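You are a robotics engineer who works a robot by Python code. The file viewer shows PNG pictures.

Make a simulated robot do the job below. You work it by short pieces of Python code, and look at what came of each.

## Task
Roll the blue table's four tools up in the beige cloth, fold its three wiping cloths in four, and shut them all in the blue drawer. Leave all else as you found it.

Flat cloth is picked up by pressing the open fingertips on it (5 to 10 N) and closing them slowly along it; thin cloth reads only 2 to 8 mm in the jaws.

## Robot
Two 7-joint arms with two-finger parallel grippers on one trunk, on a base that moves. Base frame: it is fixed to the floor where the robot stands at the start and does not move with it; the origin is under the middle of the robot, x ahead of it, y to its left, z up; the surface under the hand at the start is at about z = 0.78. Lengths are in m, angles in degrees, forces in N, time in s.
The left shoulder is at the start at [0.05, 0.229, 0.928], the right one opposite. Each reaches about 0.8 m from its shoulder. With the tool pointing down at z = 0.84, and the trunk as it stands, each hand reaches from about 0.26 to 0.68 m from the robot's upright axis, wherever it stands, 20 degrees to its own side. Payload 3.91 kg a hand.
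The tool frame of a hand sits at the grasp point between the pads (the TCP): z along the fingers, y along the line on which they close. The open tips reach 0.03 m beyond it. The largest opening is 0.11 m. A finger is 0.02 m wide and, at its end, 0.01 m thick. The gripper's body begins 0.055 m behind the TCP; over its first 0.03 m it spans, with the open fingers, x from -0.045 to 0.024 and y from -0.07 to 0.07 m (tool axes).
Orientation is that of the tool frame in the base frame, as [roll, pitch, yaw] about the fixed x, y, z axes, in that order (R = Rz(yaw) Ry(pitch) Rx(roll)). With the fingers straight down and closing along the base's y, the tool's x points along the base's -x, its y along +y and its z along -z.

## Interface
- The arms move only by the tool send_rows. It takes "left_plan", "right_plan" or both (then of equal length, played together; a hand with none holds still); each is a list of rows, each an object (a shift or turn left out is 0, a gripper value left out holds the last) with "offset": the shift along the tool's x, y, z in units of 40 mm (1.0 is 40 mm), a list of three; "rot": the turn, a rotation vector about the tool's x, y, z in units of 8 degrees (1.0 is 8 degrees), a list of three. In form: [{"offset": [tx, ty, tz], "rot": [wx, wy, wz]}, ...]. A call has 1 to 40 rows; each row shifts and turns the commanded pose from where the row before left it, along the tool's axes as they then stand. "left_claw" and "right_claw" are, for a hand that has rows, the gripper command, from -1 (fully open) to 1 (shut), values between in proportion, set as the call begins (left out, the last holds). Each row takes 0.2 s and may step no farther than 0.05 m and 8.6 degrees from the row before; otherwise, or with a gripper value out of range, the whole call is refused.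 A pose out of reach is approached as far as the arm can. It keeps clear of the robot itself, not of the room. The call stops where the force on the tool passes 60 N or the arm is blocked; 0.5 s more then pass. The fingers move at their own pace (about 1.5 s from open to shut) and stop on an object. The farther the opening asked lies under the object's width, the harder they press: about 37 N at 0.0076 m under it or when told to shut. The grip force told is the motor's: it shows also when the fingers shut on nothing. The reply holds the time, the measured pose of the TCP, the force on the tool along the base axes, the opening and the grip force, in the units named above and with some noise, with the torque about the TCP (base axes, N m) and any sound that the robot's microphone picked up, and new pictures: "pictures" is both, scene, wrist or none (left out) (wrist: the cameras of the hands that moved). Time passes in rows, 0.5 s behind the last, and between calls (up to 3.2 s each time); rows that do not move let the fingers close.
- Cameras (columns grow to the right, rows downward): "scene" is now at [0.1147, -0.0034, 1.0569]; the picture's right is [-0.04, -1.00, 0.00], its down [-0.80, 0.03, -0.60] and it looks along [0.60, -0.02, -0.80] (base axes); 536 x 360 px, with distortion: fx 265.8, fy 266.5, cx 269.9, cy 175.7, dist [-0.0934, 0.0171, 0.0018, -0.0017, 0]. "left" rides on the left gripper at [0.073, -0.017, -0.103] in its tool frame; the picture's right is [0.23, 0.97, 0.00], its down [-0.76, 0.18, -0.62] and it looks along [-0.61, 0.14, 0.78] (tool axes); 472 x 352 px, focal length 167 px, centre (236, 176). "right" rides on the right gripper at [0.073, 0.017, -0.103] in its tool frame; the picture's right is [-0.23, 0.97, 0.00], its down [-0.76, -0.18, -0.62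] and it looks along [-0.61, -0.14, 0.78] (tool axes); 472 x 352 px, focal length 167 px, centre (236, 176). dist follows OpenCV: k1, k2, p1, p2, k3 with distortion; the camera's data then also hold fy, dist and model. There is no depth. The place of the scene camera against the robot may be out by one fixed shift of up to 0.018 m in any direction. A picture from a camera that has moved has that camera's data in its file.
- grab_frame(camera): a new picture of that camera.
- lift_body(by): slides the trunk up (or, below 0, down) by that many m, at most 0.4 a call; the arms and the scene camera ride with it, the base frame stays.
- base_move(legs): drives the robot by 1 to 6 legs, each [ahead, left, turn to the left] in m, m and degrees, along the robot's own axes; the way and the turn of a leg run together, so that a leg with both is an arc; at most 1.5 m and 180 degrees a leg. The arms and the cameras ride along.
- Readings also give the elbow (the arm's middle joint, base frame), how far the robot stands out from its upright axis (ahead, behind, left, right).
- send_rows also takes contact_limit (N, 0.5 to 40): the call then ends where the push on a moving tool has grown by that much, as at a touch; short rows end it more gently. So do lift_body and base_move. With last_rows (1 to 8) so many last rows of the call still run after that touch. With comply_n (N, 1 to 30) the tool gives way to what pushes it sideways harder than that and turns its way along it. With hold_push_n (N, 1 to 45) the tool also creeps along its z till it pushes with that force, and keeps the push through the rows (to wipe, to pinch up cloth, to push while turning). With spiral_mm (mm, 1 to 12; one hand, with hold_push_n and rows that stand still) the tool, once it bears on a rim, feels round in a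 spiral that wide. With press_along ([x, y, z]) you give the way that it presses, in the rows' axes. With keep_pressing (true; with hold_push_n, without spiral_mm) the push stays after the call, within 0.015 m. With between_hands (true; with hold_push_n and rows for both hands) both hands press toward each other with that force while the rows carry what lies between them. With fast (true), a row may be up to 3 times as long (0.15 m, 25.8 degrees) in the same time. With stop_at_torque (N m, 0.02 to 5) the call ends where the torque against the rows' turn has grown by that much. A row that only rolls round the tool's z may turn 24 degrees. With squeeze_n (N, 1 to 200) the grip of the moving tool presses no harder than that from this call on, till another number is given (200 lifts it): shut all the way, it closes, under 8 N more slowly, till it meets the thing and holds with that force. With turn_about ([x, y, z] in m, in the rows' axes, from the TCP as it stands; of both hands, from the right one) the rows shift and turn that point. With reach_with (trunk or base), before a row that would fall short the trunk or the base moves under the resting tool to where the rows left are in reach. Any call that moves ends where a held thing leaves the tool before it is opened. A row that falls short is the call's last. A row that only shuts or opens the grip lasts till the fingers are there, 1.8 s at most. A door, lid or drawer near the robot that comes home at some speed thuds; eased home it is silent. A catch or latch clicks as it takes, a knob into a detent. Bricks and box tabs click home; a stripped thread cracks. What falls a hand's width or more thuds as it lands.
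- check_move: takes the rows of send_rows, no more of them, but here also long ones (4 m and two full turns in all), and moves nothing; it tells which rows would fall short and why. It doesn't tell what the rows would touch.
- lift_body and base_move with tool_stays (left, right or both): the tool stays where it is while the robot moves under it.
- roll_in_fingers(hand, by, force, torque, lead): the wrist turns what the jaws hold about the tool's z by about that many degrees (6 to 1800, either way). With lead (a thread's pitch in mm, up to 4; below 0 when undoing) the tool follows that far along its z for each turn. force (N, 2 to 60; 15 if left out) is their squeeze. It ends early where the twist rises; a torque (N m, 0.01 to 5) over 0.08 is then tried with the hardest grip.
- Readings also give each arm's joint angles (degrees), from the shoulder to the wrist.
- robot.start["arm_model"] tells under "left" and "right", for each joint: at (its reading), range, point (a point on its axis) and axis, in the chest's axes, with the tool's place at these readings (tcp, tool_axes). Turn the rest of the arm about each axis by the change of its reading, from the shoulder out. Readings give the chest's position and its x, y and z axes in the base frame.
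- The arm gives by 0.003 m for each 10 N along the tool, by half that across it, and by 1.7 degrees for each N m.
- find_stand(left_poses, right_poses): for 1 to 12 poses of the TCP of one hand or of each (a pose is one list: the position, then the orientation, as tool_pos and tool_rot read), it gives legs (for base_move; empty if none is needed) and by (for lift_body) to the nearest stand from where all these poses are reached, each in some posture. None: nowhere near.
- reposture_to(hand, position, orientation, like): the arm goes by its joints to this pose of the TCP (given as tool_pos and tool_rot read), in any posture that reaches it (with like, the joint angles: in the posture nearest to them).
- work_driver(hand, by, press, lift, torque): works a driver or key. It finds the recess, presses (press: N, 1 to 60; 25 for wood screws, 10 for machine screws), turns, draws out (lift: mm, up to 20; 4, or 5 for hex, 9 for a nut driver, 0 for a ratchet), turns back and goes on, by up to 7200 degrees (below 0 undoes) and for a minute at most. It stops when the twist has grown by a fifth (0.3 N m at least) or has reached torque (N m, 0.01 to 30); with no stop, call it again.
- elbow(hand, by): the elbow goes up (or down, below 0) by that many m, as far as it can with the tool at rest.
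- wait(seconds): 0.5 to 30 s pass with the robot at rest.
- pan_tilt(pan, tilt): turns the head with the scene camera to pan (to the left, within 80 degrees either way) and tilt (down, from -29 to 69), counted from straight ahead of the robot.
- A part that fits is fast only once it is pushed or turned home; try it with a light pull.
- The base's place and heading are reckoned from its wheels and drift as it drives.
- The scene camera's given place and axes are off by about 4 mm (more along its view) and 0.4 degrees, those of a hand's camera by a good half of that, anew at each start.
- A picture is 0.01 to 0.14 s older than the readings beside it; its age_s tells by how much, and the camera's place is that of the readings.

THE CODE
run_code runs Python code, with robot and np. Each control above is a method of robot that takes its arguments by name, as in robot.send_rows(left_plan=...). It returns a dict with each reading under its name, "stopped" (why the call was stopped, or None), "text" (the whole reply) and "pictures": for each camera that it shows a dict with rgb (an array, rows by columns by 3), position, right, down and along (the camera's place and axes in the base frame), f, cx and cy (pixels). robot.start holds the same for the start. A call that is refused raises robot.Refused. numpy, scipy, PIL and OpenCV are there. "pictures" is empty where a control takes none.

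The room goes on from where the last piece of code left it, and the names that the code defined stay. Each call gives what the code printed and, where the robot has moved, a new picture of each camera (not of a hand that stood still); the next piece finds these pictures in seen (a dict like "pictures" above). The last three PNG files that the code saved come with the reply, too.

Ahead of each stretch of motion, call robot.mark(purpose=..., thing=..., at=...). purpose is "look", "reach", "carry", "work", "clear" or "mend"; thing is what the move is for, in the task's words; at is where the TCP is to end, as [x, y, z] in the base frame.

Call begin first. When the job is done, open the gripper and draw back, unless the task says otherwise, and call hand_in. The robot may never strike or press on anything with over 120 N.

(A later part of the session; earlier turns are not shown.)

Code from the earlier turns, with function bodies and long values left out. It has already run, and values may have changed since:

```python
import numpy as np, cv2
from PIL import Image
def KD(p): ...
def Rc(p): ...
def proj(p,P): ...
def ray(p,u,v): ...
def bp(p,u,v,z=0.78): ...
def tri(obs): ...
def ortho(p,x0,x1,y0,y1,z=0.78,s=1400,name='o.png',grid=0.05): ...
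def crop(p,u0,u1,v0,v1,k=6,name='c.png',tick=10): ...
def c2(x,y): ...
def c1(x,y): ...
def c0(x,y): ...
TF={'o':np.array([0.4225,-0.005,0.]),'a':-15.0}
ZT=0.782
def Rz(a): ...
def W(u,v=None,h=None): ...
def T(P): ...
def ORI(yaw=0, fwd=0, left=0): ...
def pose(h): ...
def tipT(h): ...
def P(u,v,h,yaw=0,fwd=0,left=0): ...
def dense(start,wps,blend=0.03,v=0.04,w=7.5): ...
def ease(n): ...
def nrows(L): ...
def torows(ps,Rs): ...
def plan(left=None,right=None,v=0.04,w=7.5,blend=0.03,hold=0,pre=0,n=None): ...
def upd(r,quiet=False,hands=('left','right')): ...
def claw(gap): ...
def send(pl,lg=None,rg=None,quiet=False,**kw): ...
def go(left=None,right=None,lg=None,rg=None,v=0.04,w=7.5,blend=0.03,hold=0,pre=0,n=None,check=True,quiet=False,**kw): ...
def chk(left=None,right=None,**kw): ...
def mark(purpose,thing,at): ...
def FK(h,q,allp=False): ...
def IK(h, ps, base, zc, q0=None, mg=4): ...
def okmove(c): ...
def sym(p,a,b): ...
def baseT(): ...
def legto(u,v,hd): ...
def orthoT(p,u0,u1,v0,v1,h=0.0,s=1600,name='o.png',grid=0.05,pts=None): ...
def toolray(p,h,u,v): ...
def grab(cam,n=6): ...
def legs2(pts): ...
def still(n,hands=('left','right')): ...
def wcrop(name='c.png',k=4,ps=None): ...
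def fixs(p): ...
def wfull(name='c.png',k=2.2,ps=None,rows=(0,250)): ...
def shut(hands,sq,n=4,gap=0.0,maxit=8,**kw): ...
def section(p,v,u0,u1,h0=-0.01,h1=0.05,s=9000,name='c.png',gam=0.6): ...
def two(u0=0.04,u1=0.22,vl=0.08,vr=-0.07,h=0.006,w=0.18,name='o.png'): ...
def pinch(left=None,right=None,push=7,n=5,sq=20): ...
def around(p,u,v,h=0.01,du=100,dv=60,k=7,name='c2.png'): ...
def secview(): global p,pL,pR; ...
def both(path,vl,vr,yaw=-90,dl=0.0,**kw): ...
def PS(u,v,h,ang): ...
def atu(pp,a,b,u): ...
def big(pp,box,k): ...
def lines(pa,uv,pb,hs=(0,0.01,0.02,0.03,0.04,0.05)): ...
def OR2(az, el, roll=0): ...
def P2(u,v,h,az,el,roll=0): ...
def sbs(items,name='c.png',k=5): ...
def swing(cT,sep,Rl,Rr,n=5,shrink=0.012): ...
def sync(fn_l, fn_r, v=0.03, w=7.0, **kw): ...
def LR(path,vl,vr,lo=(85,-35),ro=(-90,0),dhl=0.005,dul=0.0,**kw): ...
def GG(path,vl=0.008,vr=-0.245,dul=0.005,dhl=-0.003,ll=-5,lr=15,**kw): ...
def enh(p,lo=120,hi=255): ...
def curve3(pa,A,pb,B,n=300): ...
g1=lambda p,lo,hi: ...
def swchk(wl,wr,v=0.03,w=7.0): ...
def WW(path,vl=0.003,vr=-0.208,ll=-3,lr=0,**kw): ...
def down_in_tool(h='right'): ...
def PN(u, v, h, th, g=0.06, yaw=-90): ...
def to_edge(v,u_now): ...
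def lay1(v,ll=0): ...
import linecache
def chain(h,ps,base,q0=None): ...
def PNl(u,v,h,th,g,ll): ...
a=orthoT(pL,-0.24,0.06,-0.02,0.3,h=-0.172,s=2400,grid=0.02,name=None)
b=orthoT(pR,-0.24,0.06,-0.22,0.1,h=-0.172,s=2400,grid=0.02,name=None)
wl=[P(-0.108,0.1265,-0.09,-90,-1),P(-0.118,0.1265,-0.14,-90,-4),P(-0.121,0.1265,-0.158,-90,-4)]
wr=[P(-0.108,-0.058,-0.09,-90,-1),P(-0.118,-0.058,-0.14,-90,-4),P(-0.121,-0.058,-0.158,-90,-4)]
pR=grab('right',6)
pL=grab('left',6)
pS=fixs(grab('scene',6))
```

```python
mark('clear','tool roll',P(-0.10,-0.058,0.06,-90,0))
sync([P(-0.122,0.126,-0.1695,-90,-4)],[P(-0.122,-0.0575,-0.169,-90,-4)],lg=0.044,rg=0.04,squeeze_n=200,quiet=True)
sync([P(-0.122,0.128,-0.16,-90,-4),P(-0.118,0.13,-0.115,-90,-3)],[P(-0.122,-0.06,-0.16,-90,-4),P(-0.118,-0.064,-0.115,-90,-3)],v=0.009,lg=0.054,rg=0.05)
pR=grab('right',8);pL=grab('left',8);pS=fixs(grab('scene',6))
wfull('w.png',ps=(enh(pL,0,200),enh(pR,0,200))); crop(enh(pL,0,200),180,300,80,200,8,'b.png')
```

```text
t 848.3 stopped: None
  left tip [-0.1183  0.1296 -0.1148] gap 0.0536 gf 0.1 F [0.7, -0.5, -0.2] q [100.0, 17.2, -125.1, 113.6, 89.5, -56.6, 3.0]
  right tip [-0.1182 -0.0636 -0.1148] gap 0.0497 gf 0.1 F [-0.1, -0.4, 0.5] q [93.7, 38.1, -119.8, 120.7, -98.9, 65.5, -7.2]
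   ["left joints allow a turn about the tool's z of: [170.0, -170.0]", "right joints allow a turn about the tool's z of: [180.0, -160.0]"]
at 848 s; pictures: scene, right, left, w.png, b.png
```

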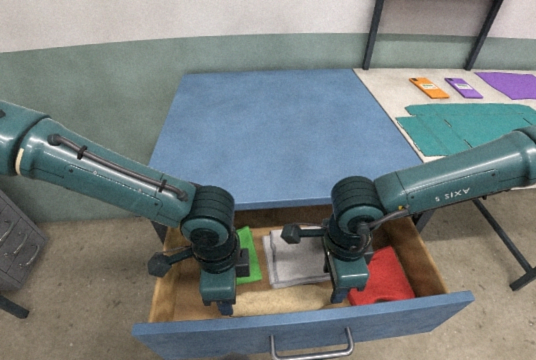

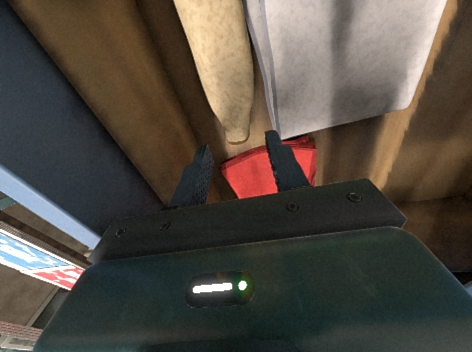

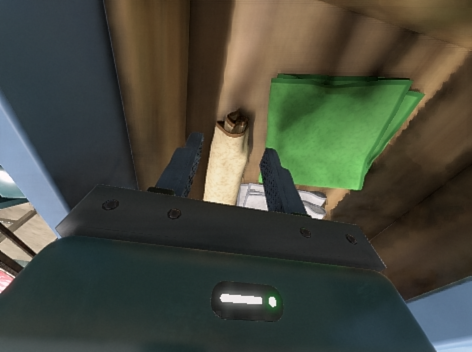

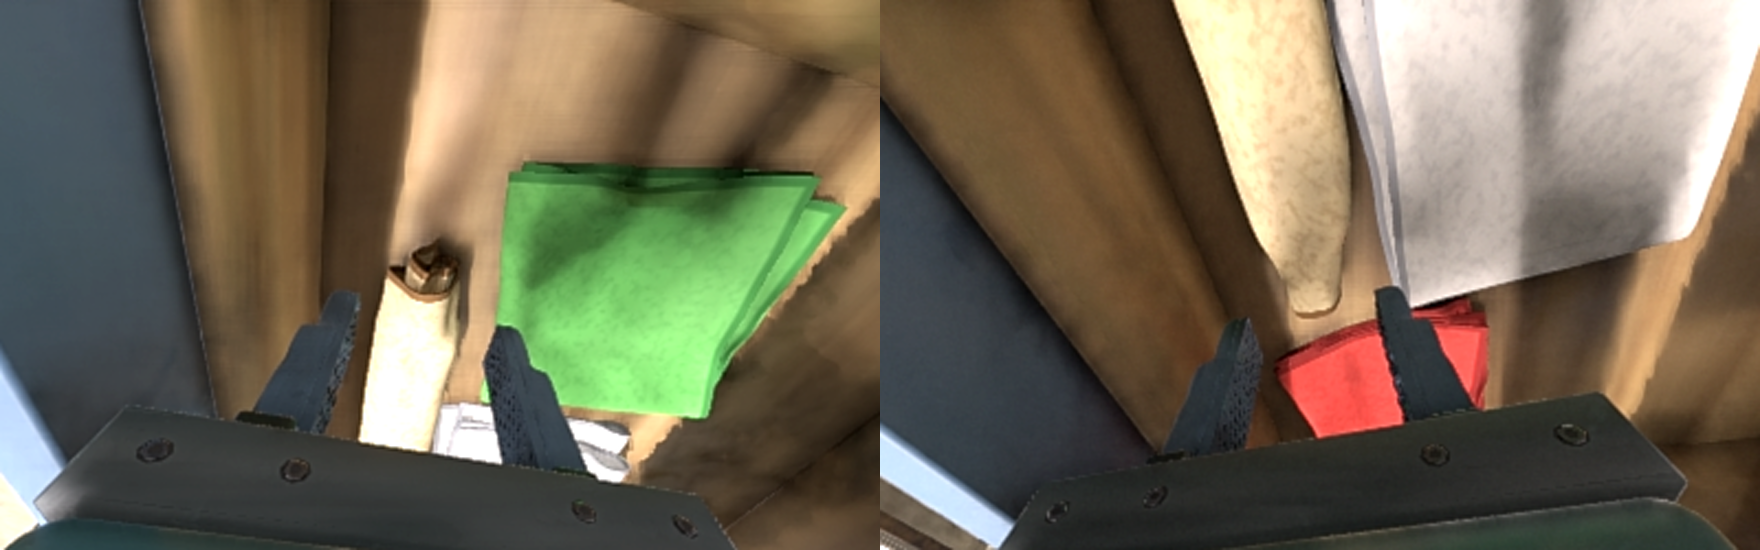

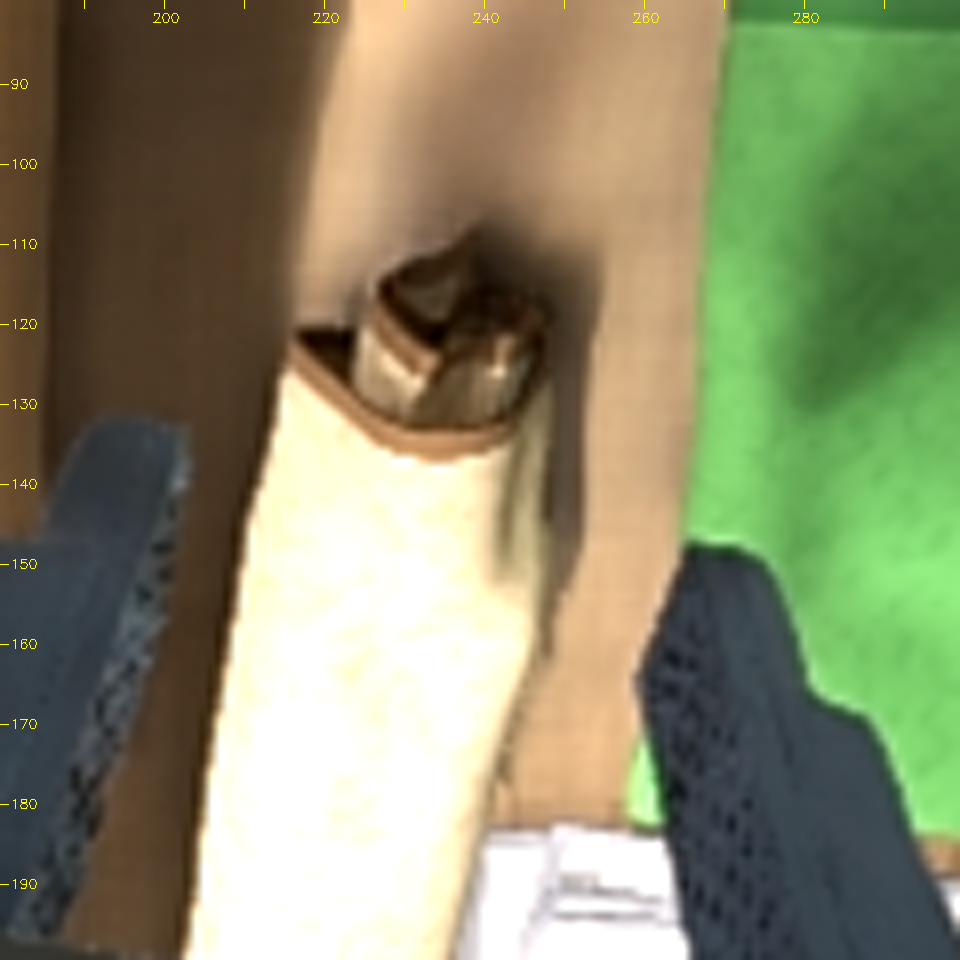

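```python
mark('clear','tool roll',P(-0.10,-0.09,0.08,-90,12))
go(left=[P(-0.104,0.135,-0.03,-90,0),P(-0.098,0.15,0.05,-88,2),P(-0.085,0.33,0.11,-75,5)],right=[P(-0.104,-0.066,-0.03,-90,0),P(-0.098,-0.08,0.05,-90,3),P(-0.085,-0.10,0.085,-90,10)],v=0.035,blend=0.025,rg=0.024,lg=0.06)
pR=grab('right',10);pL=grab('left',8);pS=fixs(grab('scene',10))
crop(enh(pS,0,230),140,460,190,330,4,'a.png'); crop(enh(pR,0,220),130,330,0,200,5,'b.png')
for b in [(-0.56,0.075,0),(-0.6,0.075,0)]:
    chain('right',[P(-0.25,0,0.03,-90,25),P(-0.27,0,-0.04,-90,40),P(-0.234,0,-0.085,-90,40),P(-0.026,0,-0.085,-90,40)],b)
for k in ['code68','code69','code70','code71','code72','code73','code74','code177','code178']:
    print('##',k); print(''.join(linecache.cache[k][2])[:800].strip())
```

```text
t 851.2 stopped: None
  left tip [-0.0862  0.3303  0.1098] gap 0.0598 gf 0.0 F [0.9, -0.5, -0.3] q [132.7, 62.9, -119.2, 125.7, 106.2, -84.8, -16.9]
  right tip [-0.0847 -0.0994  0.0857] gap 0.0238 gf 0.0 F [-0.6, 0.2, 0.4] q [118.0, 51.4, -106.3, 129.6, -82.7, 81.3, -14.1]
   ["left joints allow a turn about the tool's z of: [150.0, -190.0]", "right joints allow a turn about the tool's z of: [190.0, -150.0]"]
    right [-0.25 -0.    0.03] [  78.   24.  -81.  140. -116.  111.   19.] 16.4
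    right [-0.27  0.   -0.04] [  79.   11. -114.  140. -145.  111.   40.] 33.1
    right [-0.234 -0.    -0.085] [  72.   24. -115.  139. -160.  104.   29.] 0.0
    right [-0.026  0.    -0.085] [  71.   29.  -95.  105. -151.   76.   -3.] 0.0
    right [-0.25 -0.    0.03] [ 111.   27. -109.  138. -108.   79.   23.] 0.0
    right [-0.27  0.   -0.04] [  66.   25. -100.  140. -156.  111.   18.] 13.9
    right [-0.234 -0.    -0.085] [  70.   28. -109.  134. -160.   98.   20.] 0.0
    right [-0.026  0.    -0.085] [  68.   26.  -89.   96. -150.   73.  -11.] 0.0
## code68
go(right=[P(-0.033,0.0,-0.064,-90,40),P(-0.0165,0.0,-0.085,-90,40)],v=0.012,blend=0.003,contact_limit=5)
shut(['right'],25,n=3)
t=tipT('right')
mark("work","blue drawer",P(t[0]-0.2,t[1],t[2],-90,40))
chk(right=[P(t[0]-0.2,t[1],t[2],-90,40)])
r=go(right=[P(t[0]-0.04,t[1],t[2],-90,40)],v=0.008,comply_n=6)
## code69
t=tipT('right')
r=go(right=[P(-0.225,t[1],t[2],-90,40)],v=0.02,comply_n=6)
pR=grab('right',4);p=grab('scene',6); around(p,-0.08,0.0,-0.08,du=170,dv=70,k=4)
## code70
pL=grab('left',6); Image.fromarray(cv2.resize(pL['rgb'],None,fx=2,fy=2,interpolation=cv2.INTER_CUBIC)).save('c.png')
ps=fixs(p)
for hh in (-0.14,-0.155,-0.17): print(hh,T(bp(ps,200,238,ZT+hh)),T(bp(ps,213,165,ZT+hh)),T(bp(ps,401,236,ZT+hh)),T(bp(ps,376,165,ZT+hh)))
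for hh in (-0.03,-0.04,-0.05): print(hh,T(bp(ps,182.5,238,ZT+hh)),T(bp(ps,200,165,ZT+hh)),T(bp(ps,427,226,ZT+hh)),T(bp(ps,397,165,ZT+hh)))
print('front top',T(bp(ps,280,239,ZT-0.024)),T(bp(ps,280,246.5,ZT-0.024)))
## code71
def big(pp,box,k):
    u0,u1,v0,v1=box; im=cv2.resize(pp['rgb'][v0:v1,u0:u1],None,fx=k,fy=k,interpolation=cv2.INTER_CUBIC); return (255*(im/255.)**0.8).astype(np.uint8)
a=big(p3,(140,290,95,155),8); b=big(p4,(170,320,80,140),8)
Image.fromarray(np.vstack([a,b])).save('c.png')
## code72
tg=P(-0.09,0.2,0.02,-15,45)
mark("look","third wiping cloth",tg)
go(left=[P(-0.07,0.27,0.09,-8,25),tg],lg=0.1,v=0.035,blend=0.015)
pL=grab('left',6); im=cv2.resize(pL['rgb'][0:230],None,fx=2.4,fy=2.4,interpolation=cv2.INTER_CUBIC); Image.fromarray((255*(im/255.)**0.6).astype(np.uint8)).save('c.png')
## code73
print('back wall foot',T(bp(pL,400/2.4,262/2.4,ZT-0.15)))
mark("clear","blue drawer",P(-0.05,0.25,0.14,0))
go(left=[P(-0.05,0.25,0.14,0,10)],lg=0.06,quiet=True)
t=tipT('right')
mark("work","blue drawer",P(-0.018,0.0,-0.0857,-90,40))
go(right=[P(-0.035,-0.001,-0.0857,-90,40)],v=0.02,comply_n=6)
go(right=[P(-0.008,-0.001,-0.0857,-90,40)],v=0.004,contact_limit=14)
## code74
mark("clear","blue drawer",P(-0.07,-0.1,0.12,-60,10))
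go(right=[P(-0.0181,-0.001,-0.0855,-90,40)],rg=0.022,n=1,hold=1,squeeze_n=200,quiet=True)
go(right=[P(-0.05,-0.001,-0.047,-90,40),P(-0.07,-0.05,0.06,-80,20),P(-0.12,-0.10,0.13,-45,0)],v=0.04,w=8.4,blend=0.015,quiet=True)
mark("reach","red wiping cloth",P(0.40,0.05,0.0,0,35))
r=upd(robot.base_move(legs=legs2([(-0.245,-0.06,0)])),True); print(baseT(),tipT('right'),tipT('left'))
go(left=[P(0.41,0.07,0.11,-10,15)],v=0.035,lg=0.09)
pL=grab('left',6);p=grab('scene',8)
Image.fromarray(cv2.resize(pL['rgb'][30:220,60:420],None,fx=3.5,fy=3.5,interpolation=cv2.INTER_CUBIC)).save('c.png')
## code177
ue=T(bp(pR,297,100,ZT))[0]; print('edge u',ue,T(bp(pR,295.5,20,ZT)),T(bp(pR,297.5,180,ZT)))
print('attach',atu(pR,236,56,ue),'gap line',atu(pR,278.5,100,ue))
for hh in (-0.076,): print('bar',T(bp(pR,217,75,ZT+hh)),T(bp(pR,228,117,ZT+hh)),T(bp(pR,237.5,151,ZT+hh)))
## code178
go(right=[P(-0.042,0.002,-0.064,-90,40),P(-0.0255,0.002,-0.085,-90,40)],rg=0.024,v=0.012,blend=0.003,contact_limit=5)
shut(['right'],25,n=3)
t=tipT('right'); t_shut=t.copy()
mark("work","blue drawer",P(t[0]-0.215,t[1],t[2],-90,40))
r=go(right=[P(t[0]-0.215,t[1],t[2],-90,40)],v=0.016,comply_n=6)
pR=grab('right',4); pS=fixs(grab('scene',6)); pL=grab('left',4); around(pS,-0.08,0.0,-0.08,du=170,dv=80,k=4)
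at 851 s; pictures: scene, right, left, a.png, b.png
```

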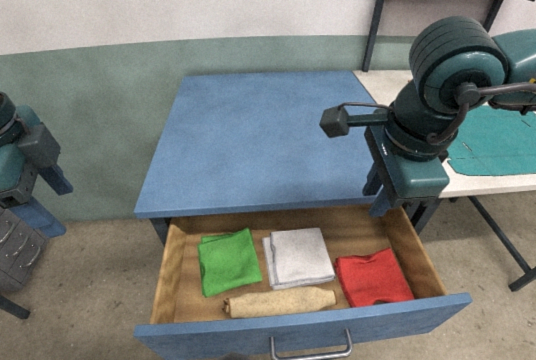

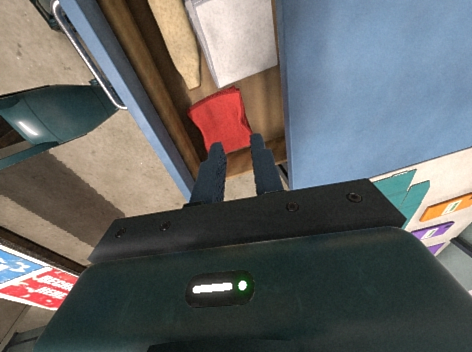

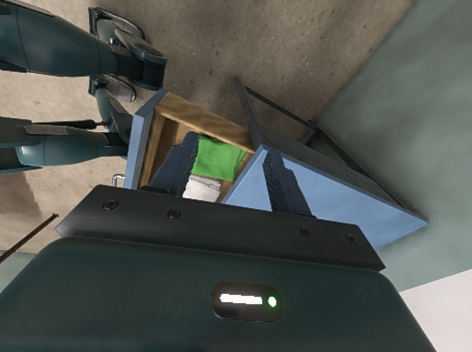

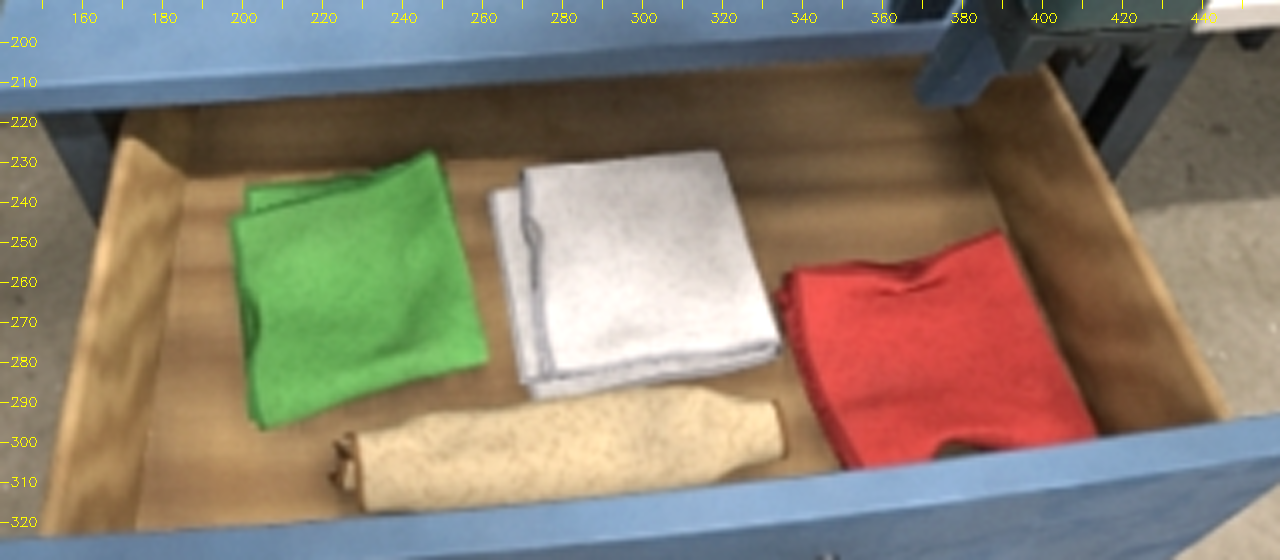

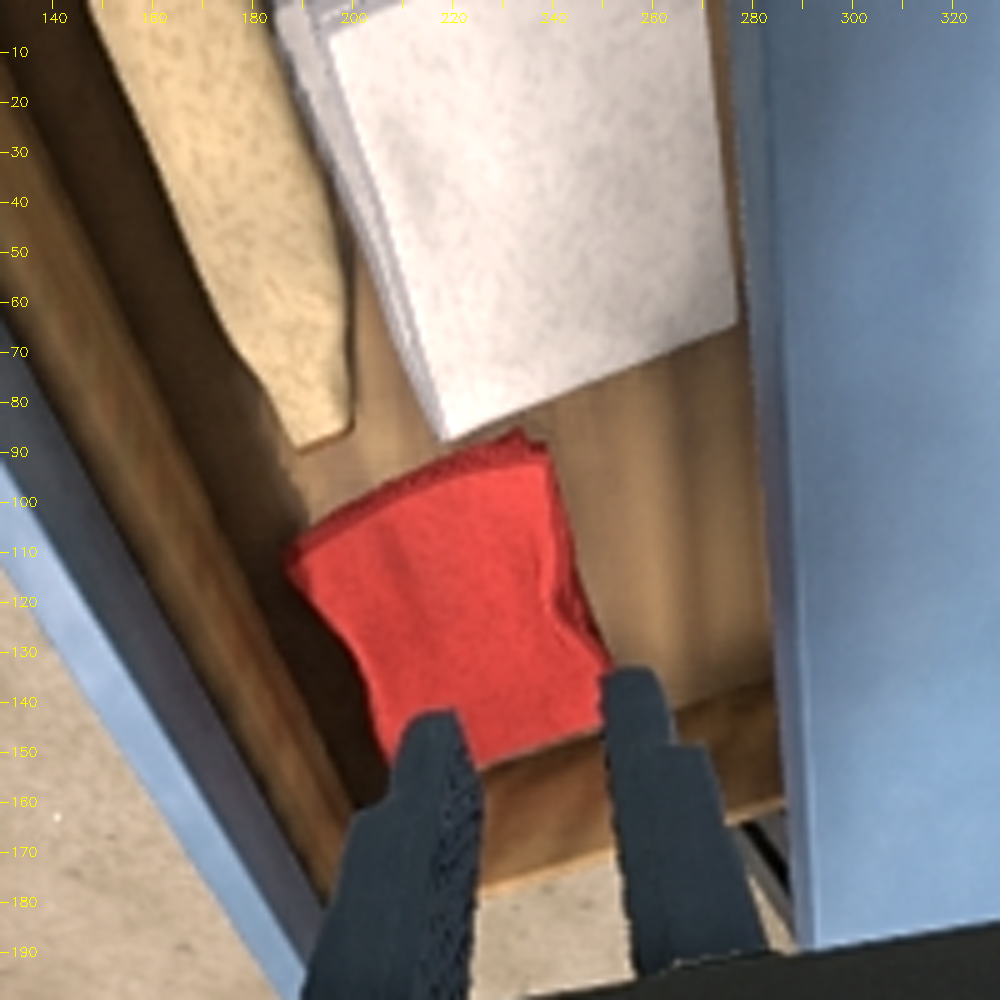

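```python
crop(enh(pS,0,220),325,425,235,315,10,'a.png'); crop(enh(pR,0,200),178,262,78,162,11,'b.png')
print('near hump'); curve3(pS,[(376,301),(380,300),(386,300.5)],pR,[(186,114),(192,121),(199,128),(203,138),(206,150)])
print('far edge'); curve3(pS,[(362,257),(370,255),(378,252),(386,248.5)],pR,[(239,90),(241,105),(240,118),(244,126),(251,133)])
for nm,obs in [('red far-right',[(pS,389.5,247.5),(pR,251.5,133)]),('red far-left',[(pS,338,257.5),(pR,239,90)]),('white near-right',[(pS,334,277),(pR,218.5,88)])]:
    X,e=tri(obs); print(nm,T(X),np.round(e,4))
print('bar',[T(bp(pR,*a,ZT-0.076)).round(4).tolist() for a in [(75,40),(97,76),(112,100)]])
```

```text
near hump
[376. 301.] [([-0.1423, -0.158, -0.1587], 0.0)]
[380. 300.] [([-0.142, -0.1659, -0.1566], 0.0001)]
[386.  300.5] [([-0.1426, -0.1803, -0.1618], 0.0)]
far edge
[362. 257.] [([-0.0476, -0.156, -0.1511], 0.0001)]
[370. 255.] [([-0.042, -0.178, -0.1558], 0.0)]
[378. 252.] [([-0.0258, -0.2091, -0.1757], 0.0)]
[386.  248.5] [([-0.0302, -0.2102, -0.1551], 0.0095)]
red far-right [-0.0309 -0.2123 -0.1499] [0.0134 0.0134]
red far-left [-0.0356 -0.1052 -0.1659] [0.0017 0.0017]
white near-right [-0.0752 -0.0906 -0.1785] [0.0002 0.0002]
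bar [[-0.2349, 0.0223, -0.076], [-0.2366, -0.0169, -0.076], [-0.2374, -0.0485, -0.076]]
at 851 s; pictures: a.png, b.png
```

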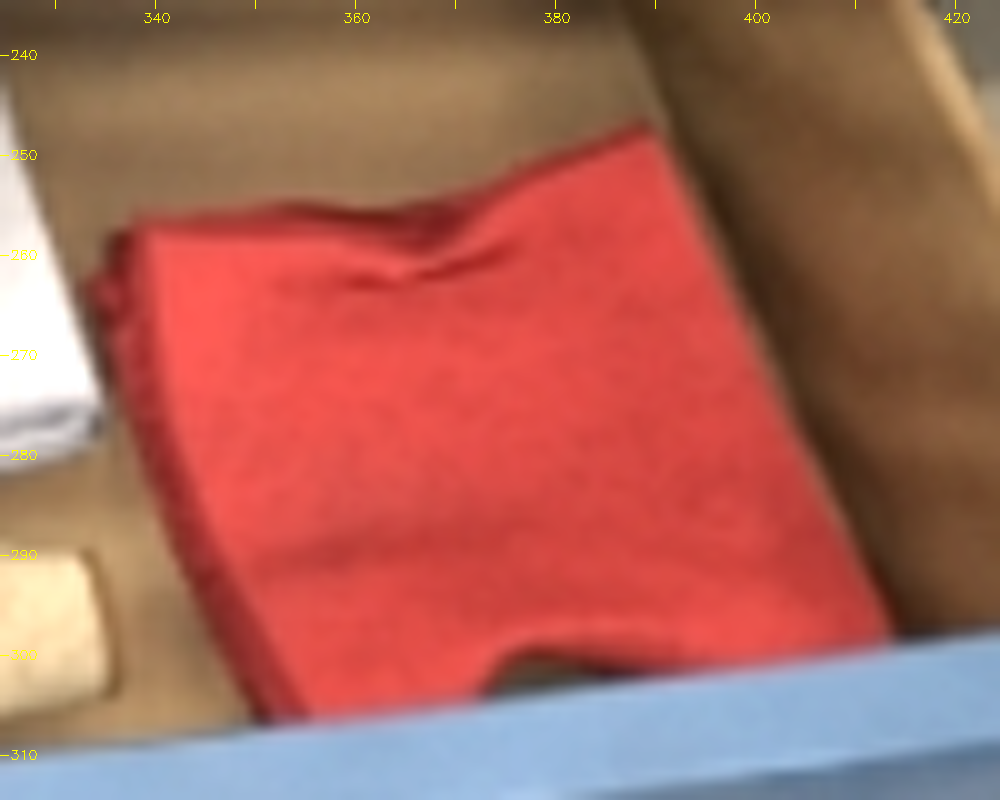

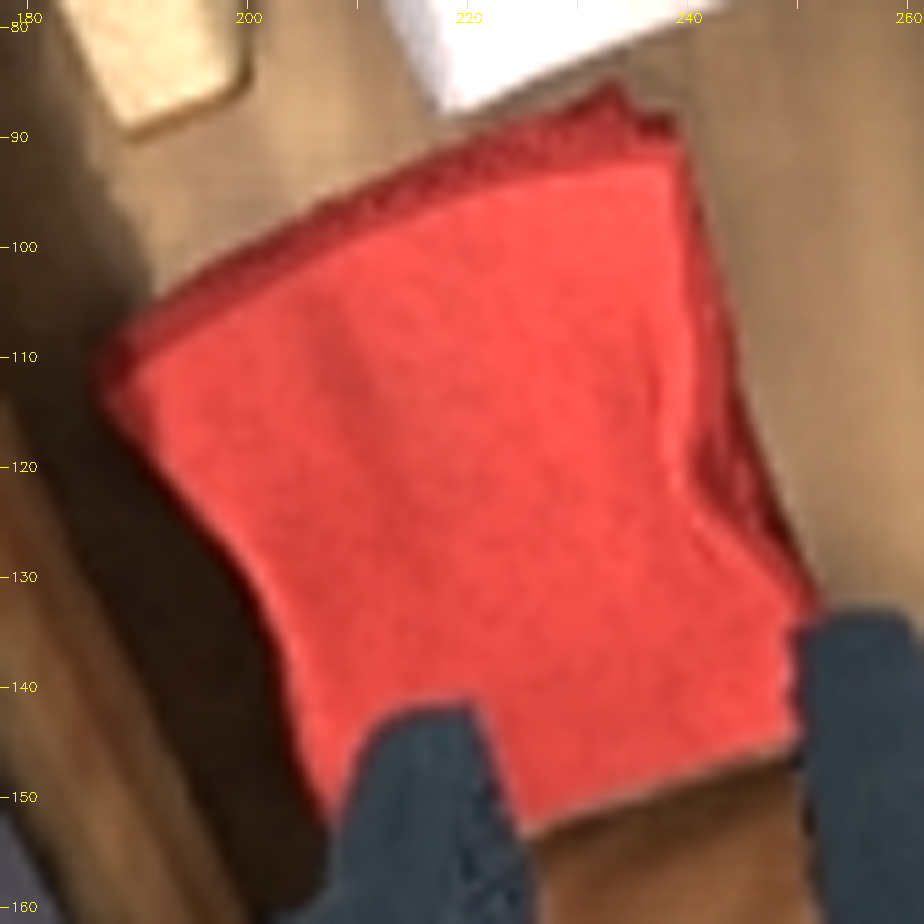

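```python
mark('reach','blue drawer',P(-0.228,0.0,-0.085,-90,40))
r=upd(robot.base_move(legs=legs2([(-0.63,0.075,0)])),True); print(baseT(),tipT('right'),tipT('left'))
go(right=[P(-0.262,-0.03,0.02,-90,28),P(-0.262,0.0,-0.044,-90,40)],v=0.028,blend=0.02)
pR=grab('right',8); pS=fixs(grab('scene',6)); crop(pR,140,360,0,220,5,'c.png')
```

```text
[-0.6275  0.0745  0.2   ] [-0.2576 -0.1     0.0854] [-0.2616  0.3295  0.1101]
t 855.4 stopped: None
  right tip [-0.262   0.0002 -0.0444] gap 0.0238 gf 0.0 F [-0.4, -0.5, 0.5] q [96.1, 19.5, -123.0, 137.3, -143.6, 88.5, 38.4]
   ["right joints allow a turn about the tool's z of: [170.0, -250.0]"]
at 855 s; pictures: scene, right, left, c.png
```

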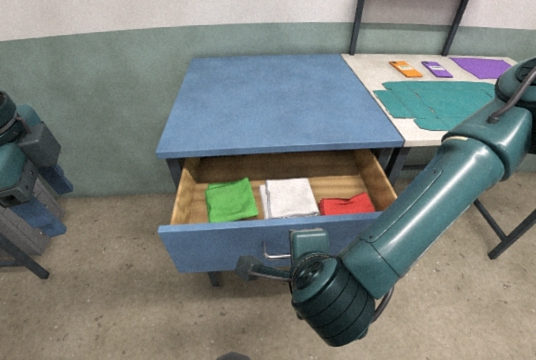

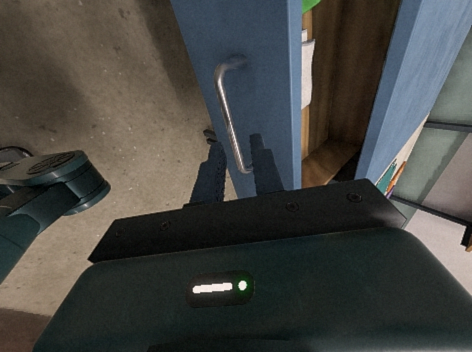

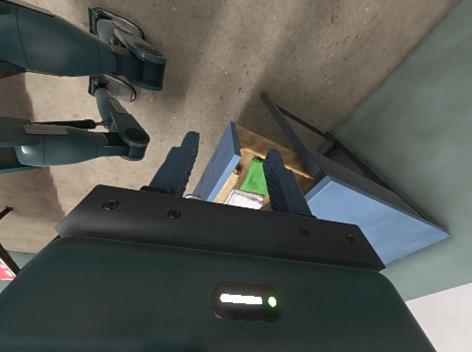

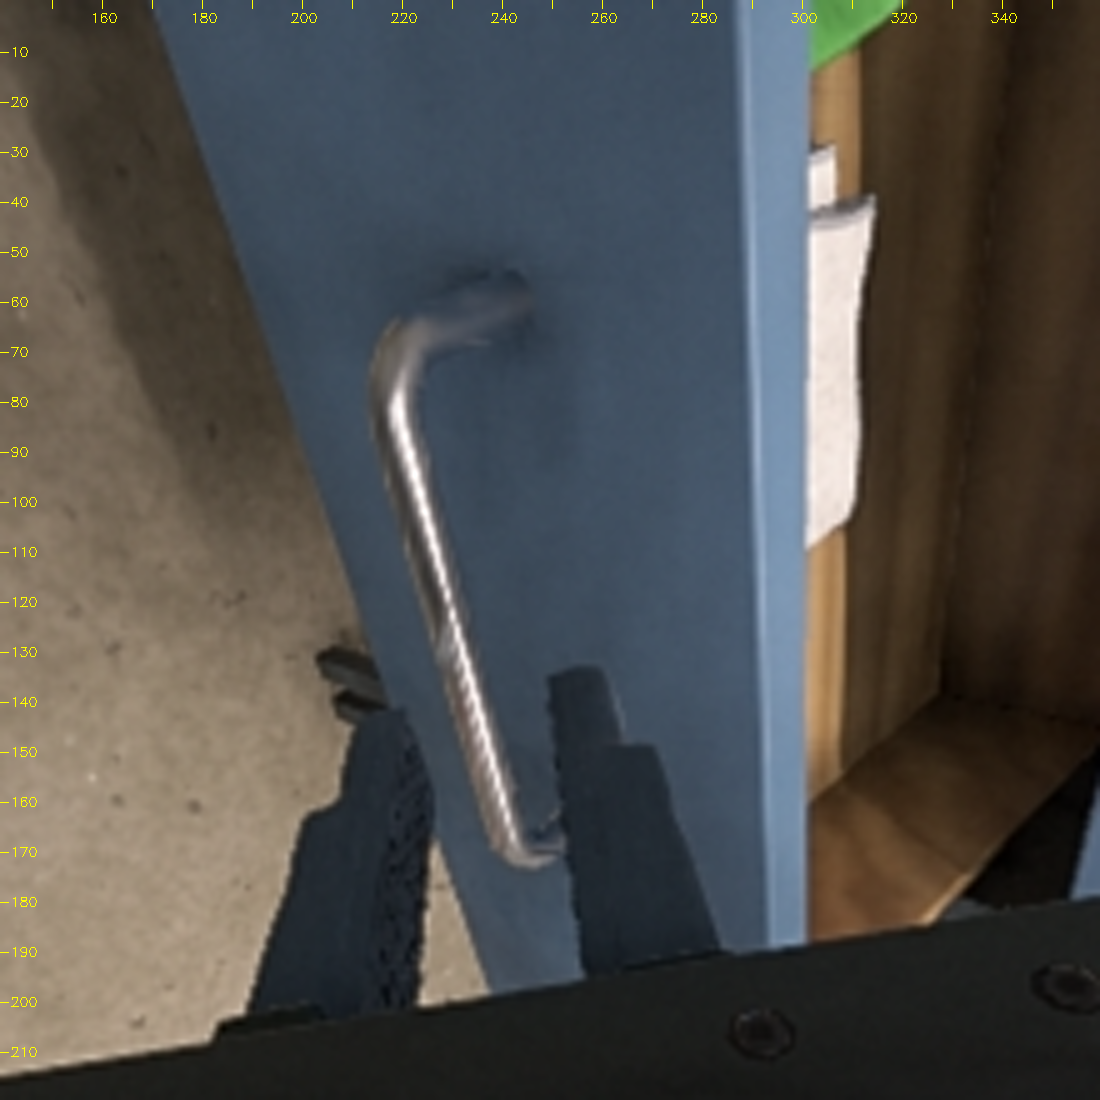

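```python
print('bar',[T(bp(pR,*a,ZT-0.076)).round(4).tolist() for a in [(218.5,84),(227,117),(236,148)]])
print('panel top outer/inner',[T(bp(pR,*a,ZT-0.023)).round(4).tolist() for a in [(287.5,20),(292,170),(301,20),(300.5,170)]])
crop(pR,330,472,0,200,5,'c.png')
print('table edge',[T(bp(pR,*a,ZT)).round(4).tolist() for a in [(404,30),(377,140)]],[T(bp(pR,*a,ZT-0.021)).round(4).tolist() for a in [(395,30),(363,140)]])
```

```text
bar [[-0.2422, 0.0488, -0.076], [-0.2423, 0.0183, -0.076], [-0.2412, -0.0188, -0.076]]
panel top outer/inner [[-0.2116, 0.0775, -0.023], [-0.211, -0.0481, -0.023], [-0.1966, 0.0757, -0.023], [-0.1949, -0.0587, -0.023]]
table edge [[-0.0414, 0.0437, 0.0], [-0.0078, -0.107, 0.0]] [[0.0081, 0.0404, -0.021], [-0.0036, -0.1142, -0.021]]
at 855 s; pictures: c.png
```

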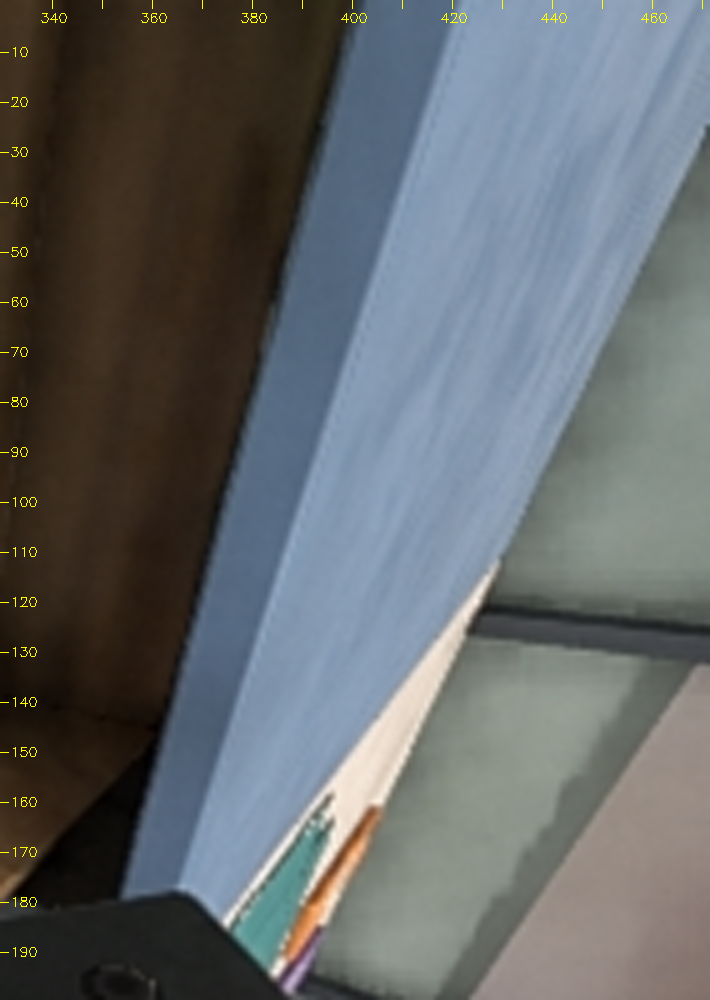

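```python
go(right=[P(-0.254,0.0,-0.0615,-90,40),P(-0.234,0.0,-0.085,-90,40)],v=0.012,blend=0.004,contact_limit=5)
shut(['right'],25,n=3)
t=tipT('right')
mark('work','blue drawer',P(-0.026,t[1],t[2],-90,40))
r=go(right=[P(-0.04,t[1],t[2],-90,40)],v=0.013,comply_n=6)
pR=grab('right',6); pS=fixs(grab('scene',6)); crop(pR,140,360,0,220,5,'c.png')
```

```text
t 857.9 stopped: None
  right tip [-0.2342  0.     -0.0844] gap 0.0238 gf 0.1 F [-0.3, -0.1, 0.2] q [92.5, 19.1, -127.4, 129.2, -148.9, 82.6, 37.5]
   ["right joints allow a turn about the tool's z of: [160.0, -230.0]"]
shut [('right', 0.0097, 22.4, array([-0.2349, -0.0001, -0.0856]), [-3.0, 0.3, 0.3])]
t 863.2 stopped: None
  right tip [-0.0457  0.0019 -0.0856] gap 0.0097 gf 22.9 F [-10.2, 5.4, 0.5] q [93.6, 18.5, -122.9, 92.1, -133.5, 54.4, 7.8]
   ["right joints allow a turn about the tool's z of: [200.0, -200.0]"]
at 863 s; pictures: scene, right, c.png
```

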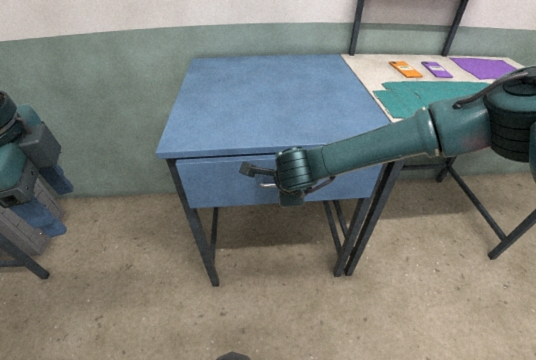

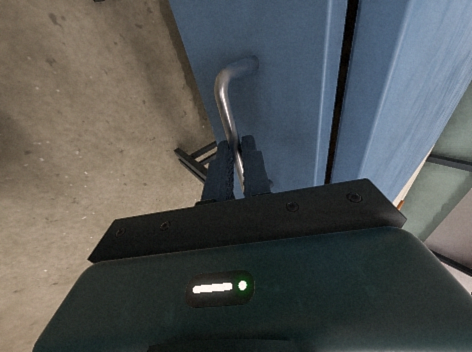

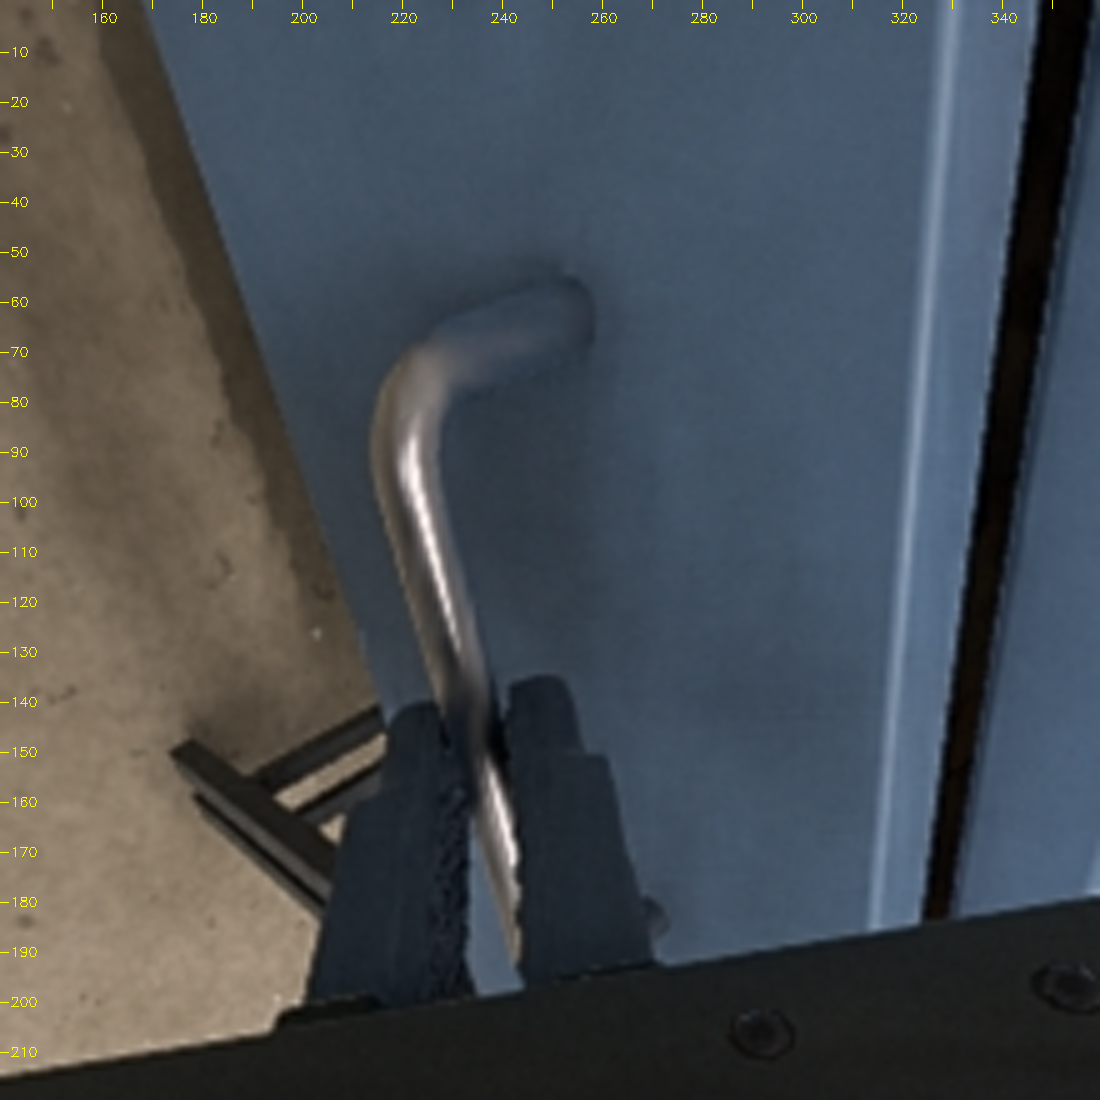

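```python
Rm=pose('right')[1]
def rowT(du,dv=0): 
    d=Rm.inv().apply(Rz(TF['a']).apply([du,dv,0]))/0.04; return {'offset':[float(x) for x in d],'rot':[0,0,0]}
rows=[rowT(0.003,0.0003)]*3+[rowT(0.002,0.0002)]*2+[rowT(0.001,0.00005)]*20
r=send({'right_plan':rows},contact_limit=10)
pR=grab('right',6); pS=fixs(grab('scene',6)); crop(pR,140,380,0,220,5,'c.png')
```

```text
t 866.8 stopped: stopped in row 15 (right hand): the force on the tool changed by as much as was asked; the commanded pose now lies on the row's line, as far along as the tool got
  right tip [-0.0271  0.002  -0.0857] gap 0.0097 gf 22.4 F [-3.0, 2.0, 0.5] q [92.9, 17.5, -122.2, 87.4, -131.3, 52.5, 4.2]
   ["right joints allow a turn about the tool's z of: [210.0, -190.0]", 'heard: thud', "stopped in row 15 (right hand): the force on the tool changed by as much as was asked; the commanded pose now lies on the row's line, as far along as the tool got"]
at 867 s; pictures: scene, right, c.png
```

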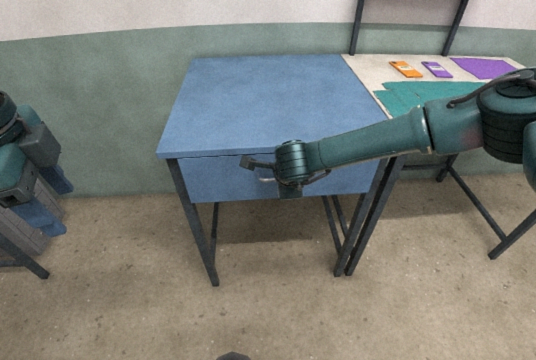

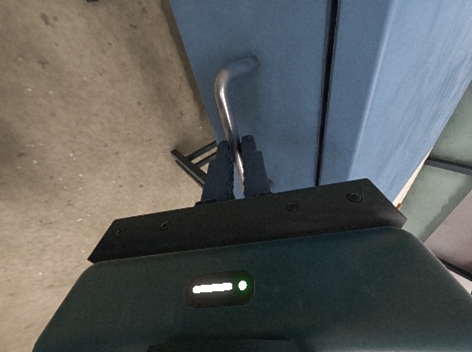

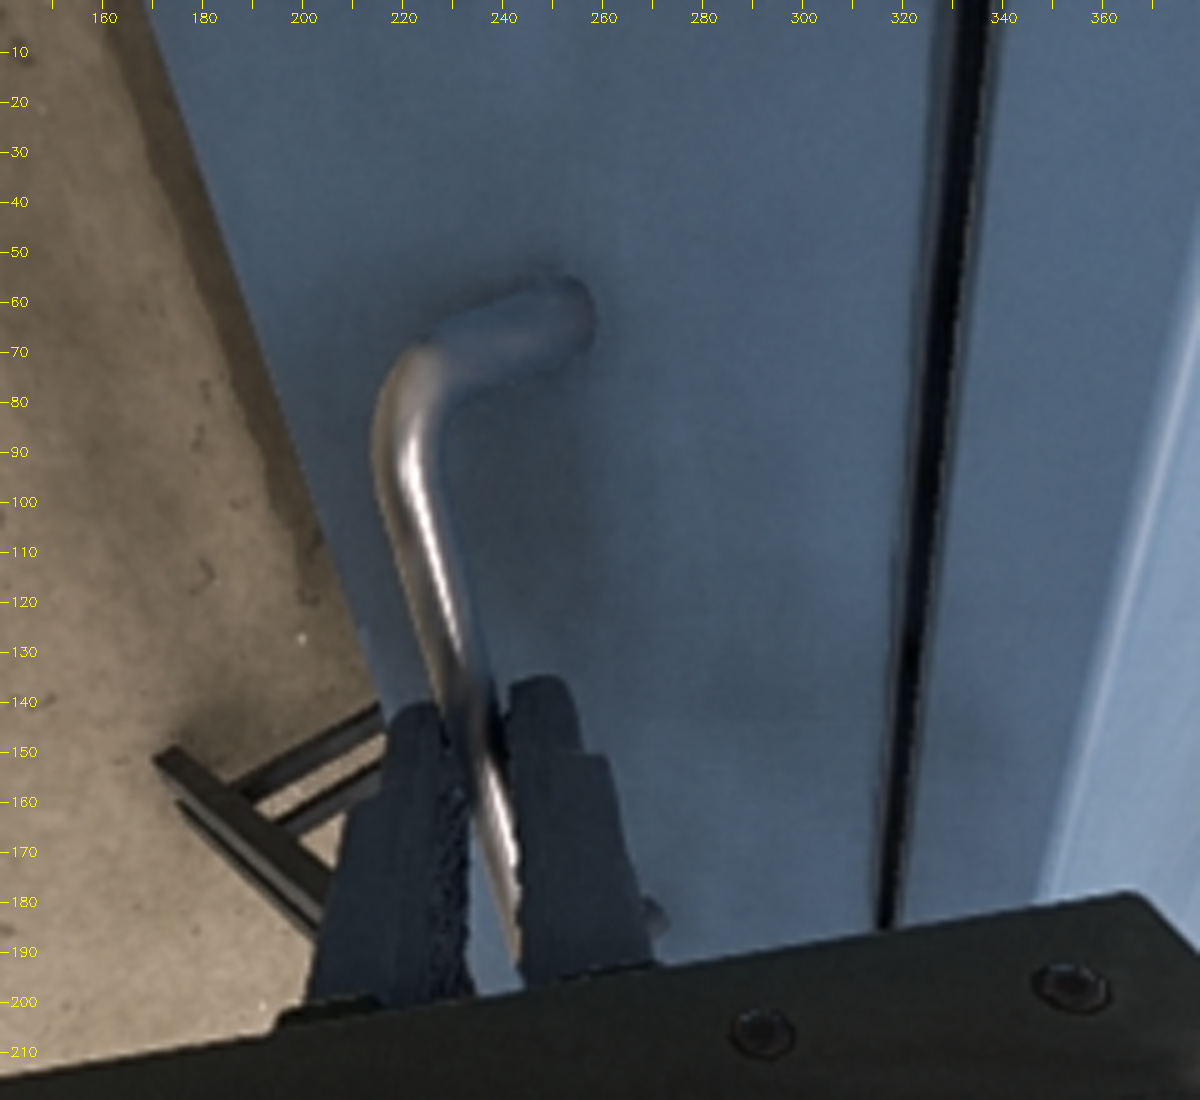

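```python
t=tipT('right')
mark('clear','blue drawer',P(-0.16,-0.20,0.10,-90,15))
send(still(2,['right']),rg=0.024,squeeze_n=200,quiet=True)
go(right=[P(t[0]-0.022,t[1],t[2]+0.026,-90,40),P(t[0]-0.045,t[1]-0.005,t[2]+0.052,-90,38)],v=0.02,blend=0.008,quiet=True)
go(right=[P(-0.12,-0.07,0.03,-90,28),P(-0.16,-0.20,0.10,-90,15)],left=[pose('left')],rg=0.10,lg=0.10,v=0.04,blend=0.03)
pS=fixs(grab('scene',10)); pR=grab('right',6); pL=grab('left',6)
crop(pS,130,450,30,300,4,'a.png')
```

```text
t 871.9 stopped: None
  left tip [-0.2625  0.3295  0.11  ] gap 0.0997 gf 0.0 F [0.8, -0.5, -0.2] q [132.7, 62.8, -119.1, 125.5, 106.3, -84.9, -17.0]
  right tip [-0.1594 -0.2004  0.1009] gap 0.1004 gf 0.0 F [-0.2, -0.3, 0.5] q [124.8, 59.3, -117.9, 112.1, -84.6, 76.3, -40.6]
   ["left joints allow a turn about the tool's z of: [150.0, -190.0]", "right joints allow a turn about the tool's z of: [210.0, -130.0]"]
at 872 s; pictures: scene, right, left, a.png
```

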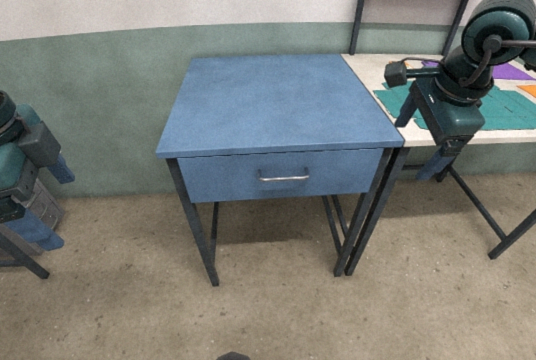

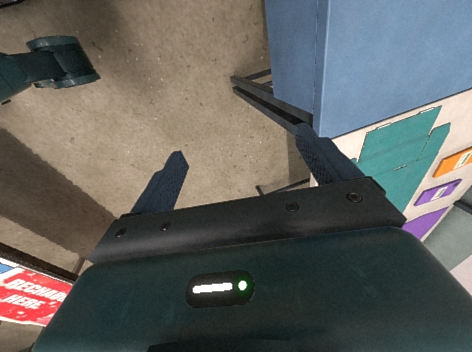

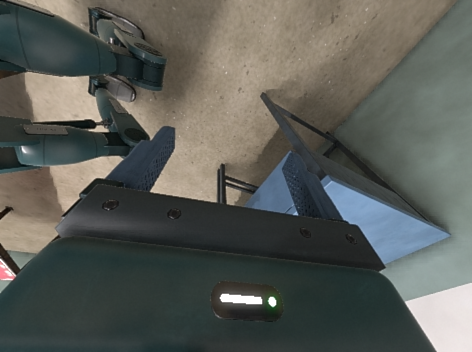

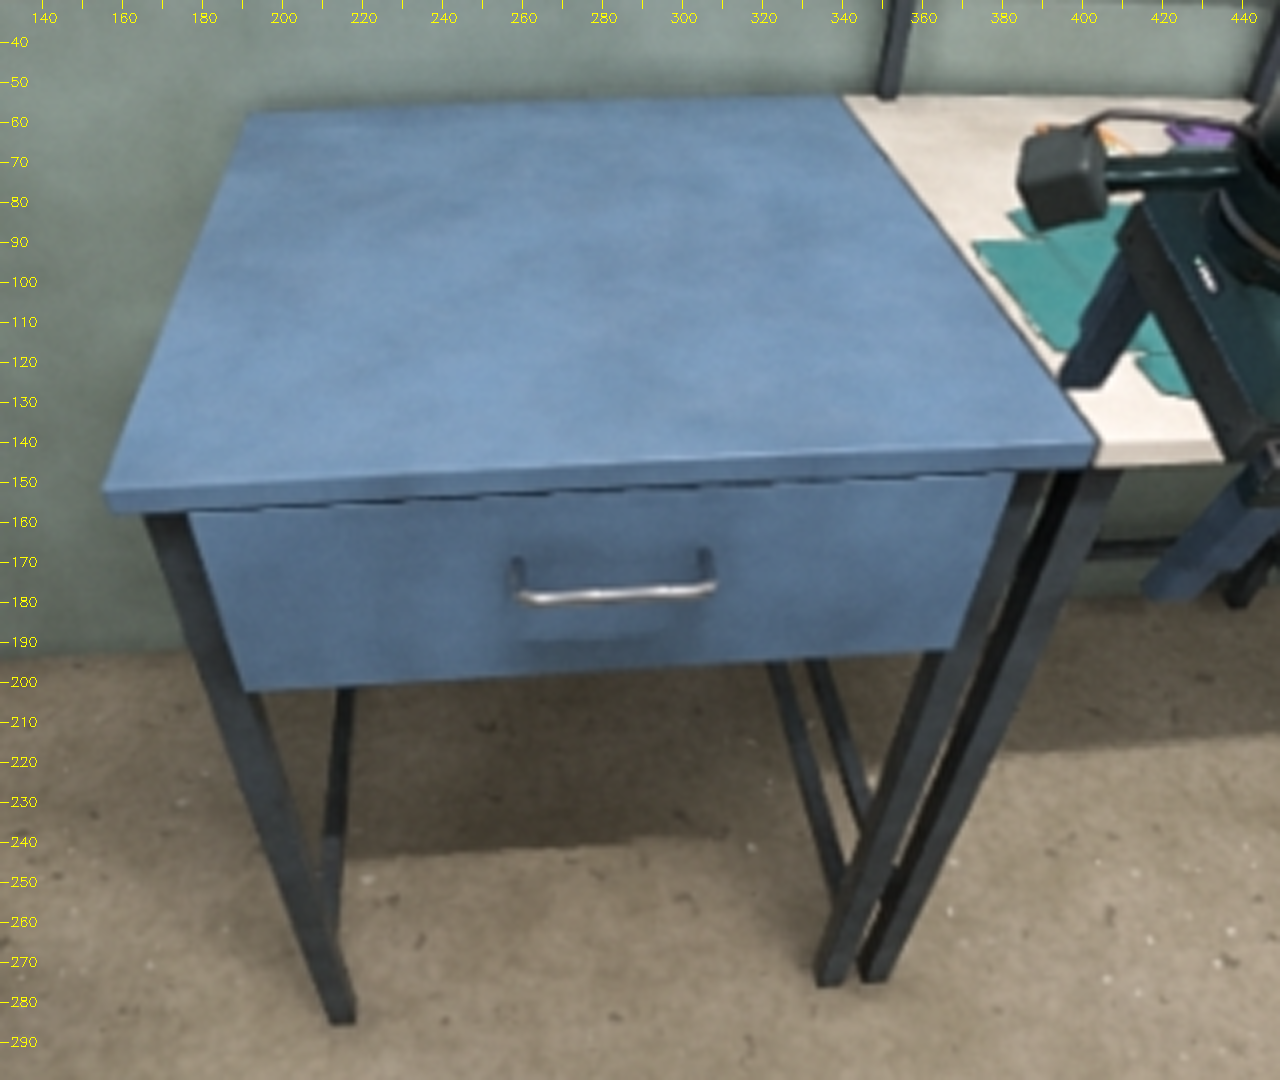

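Request:
hand_in()

```text
Handed in.
```

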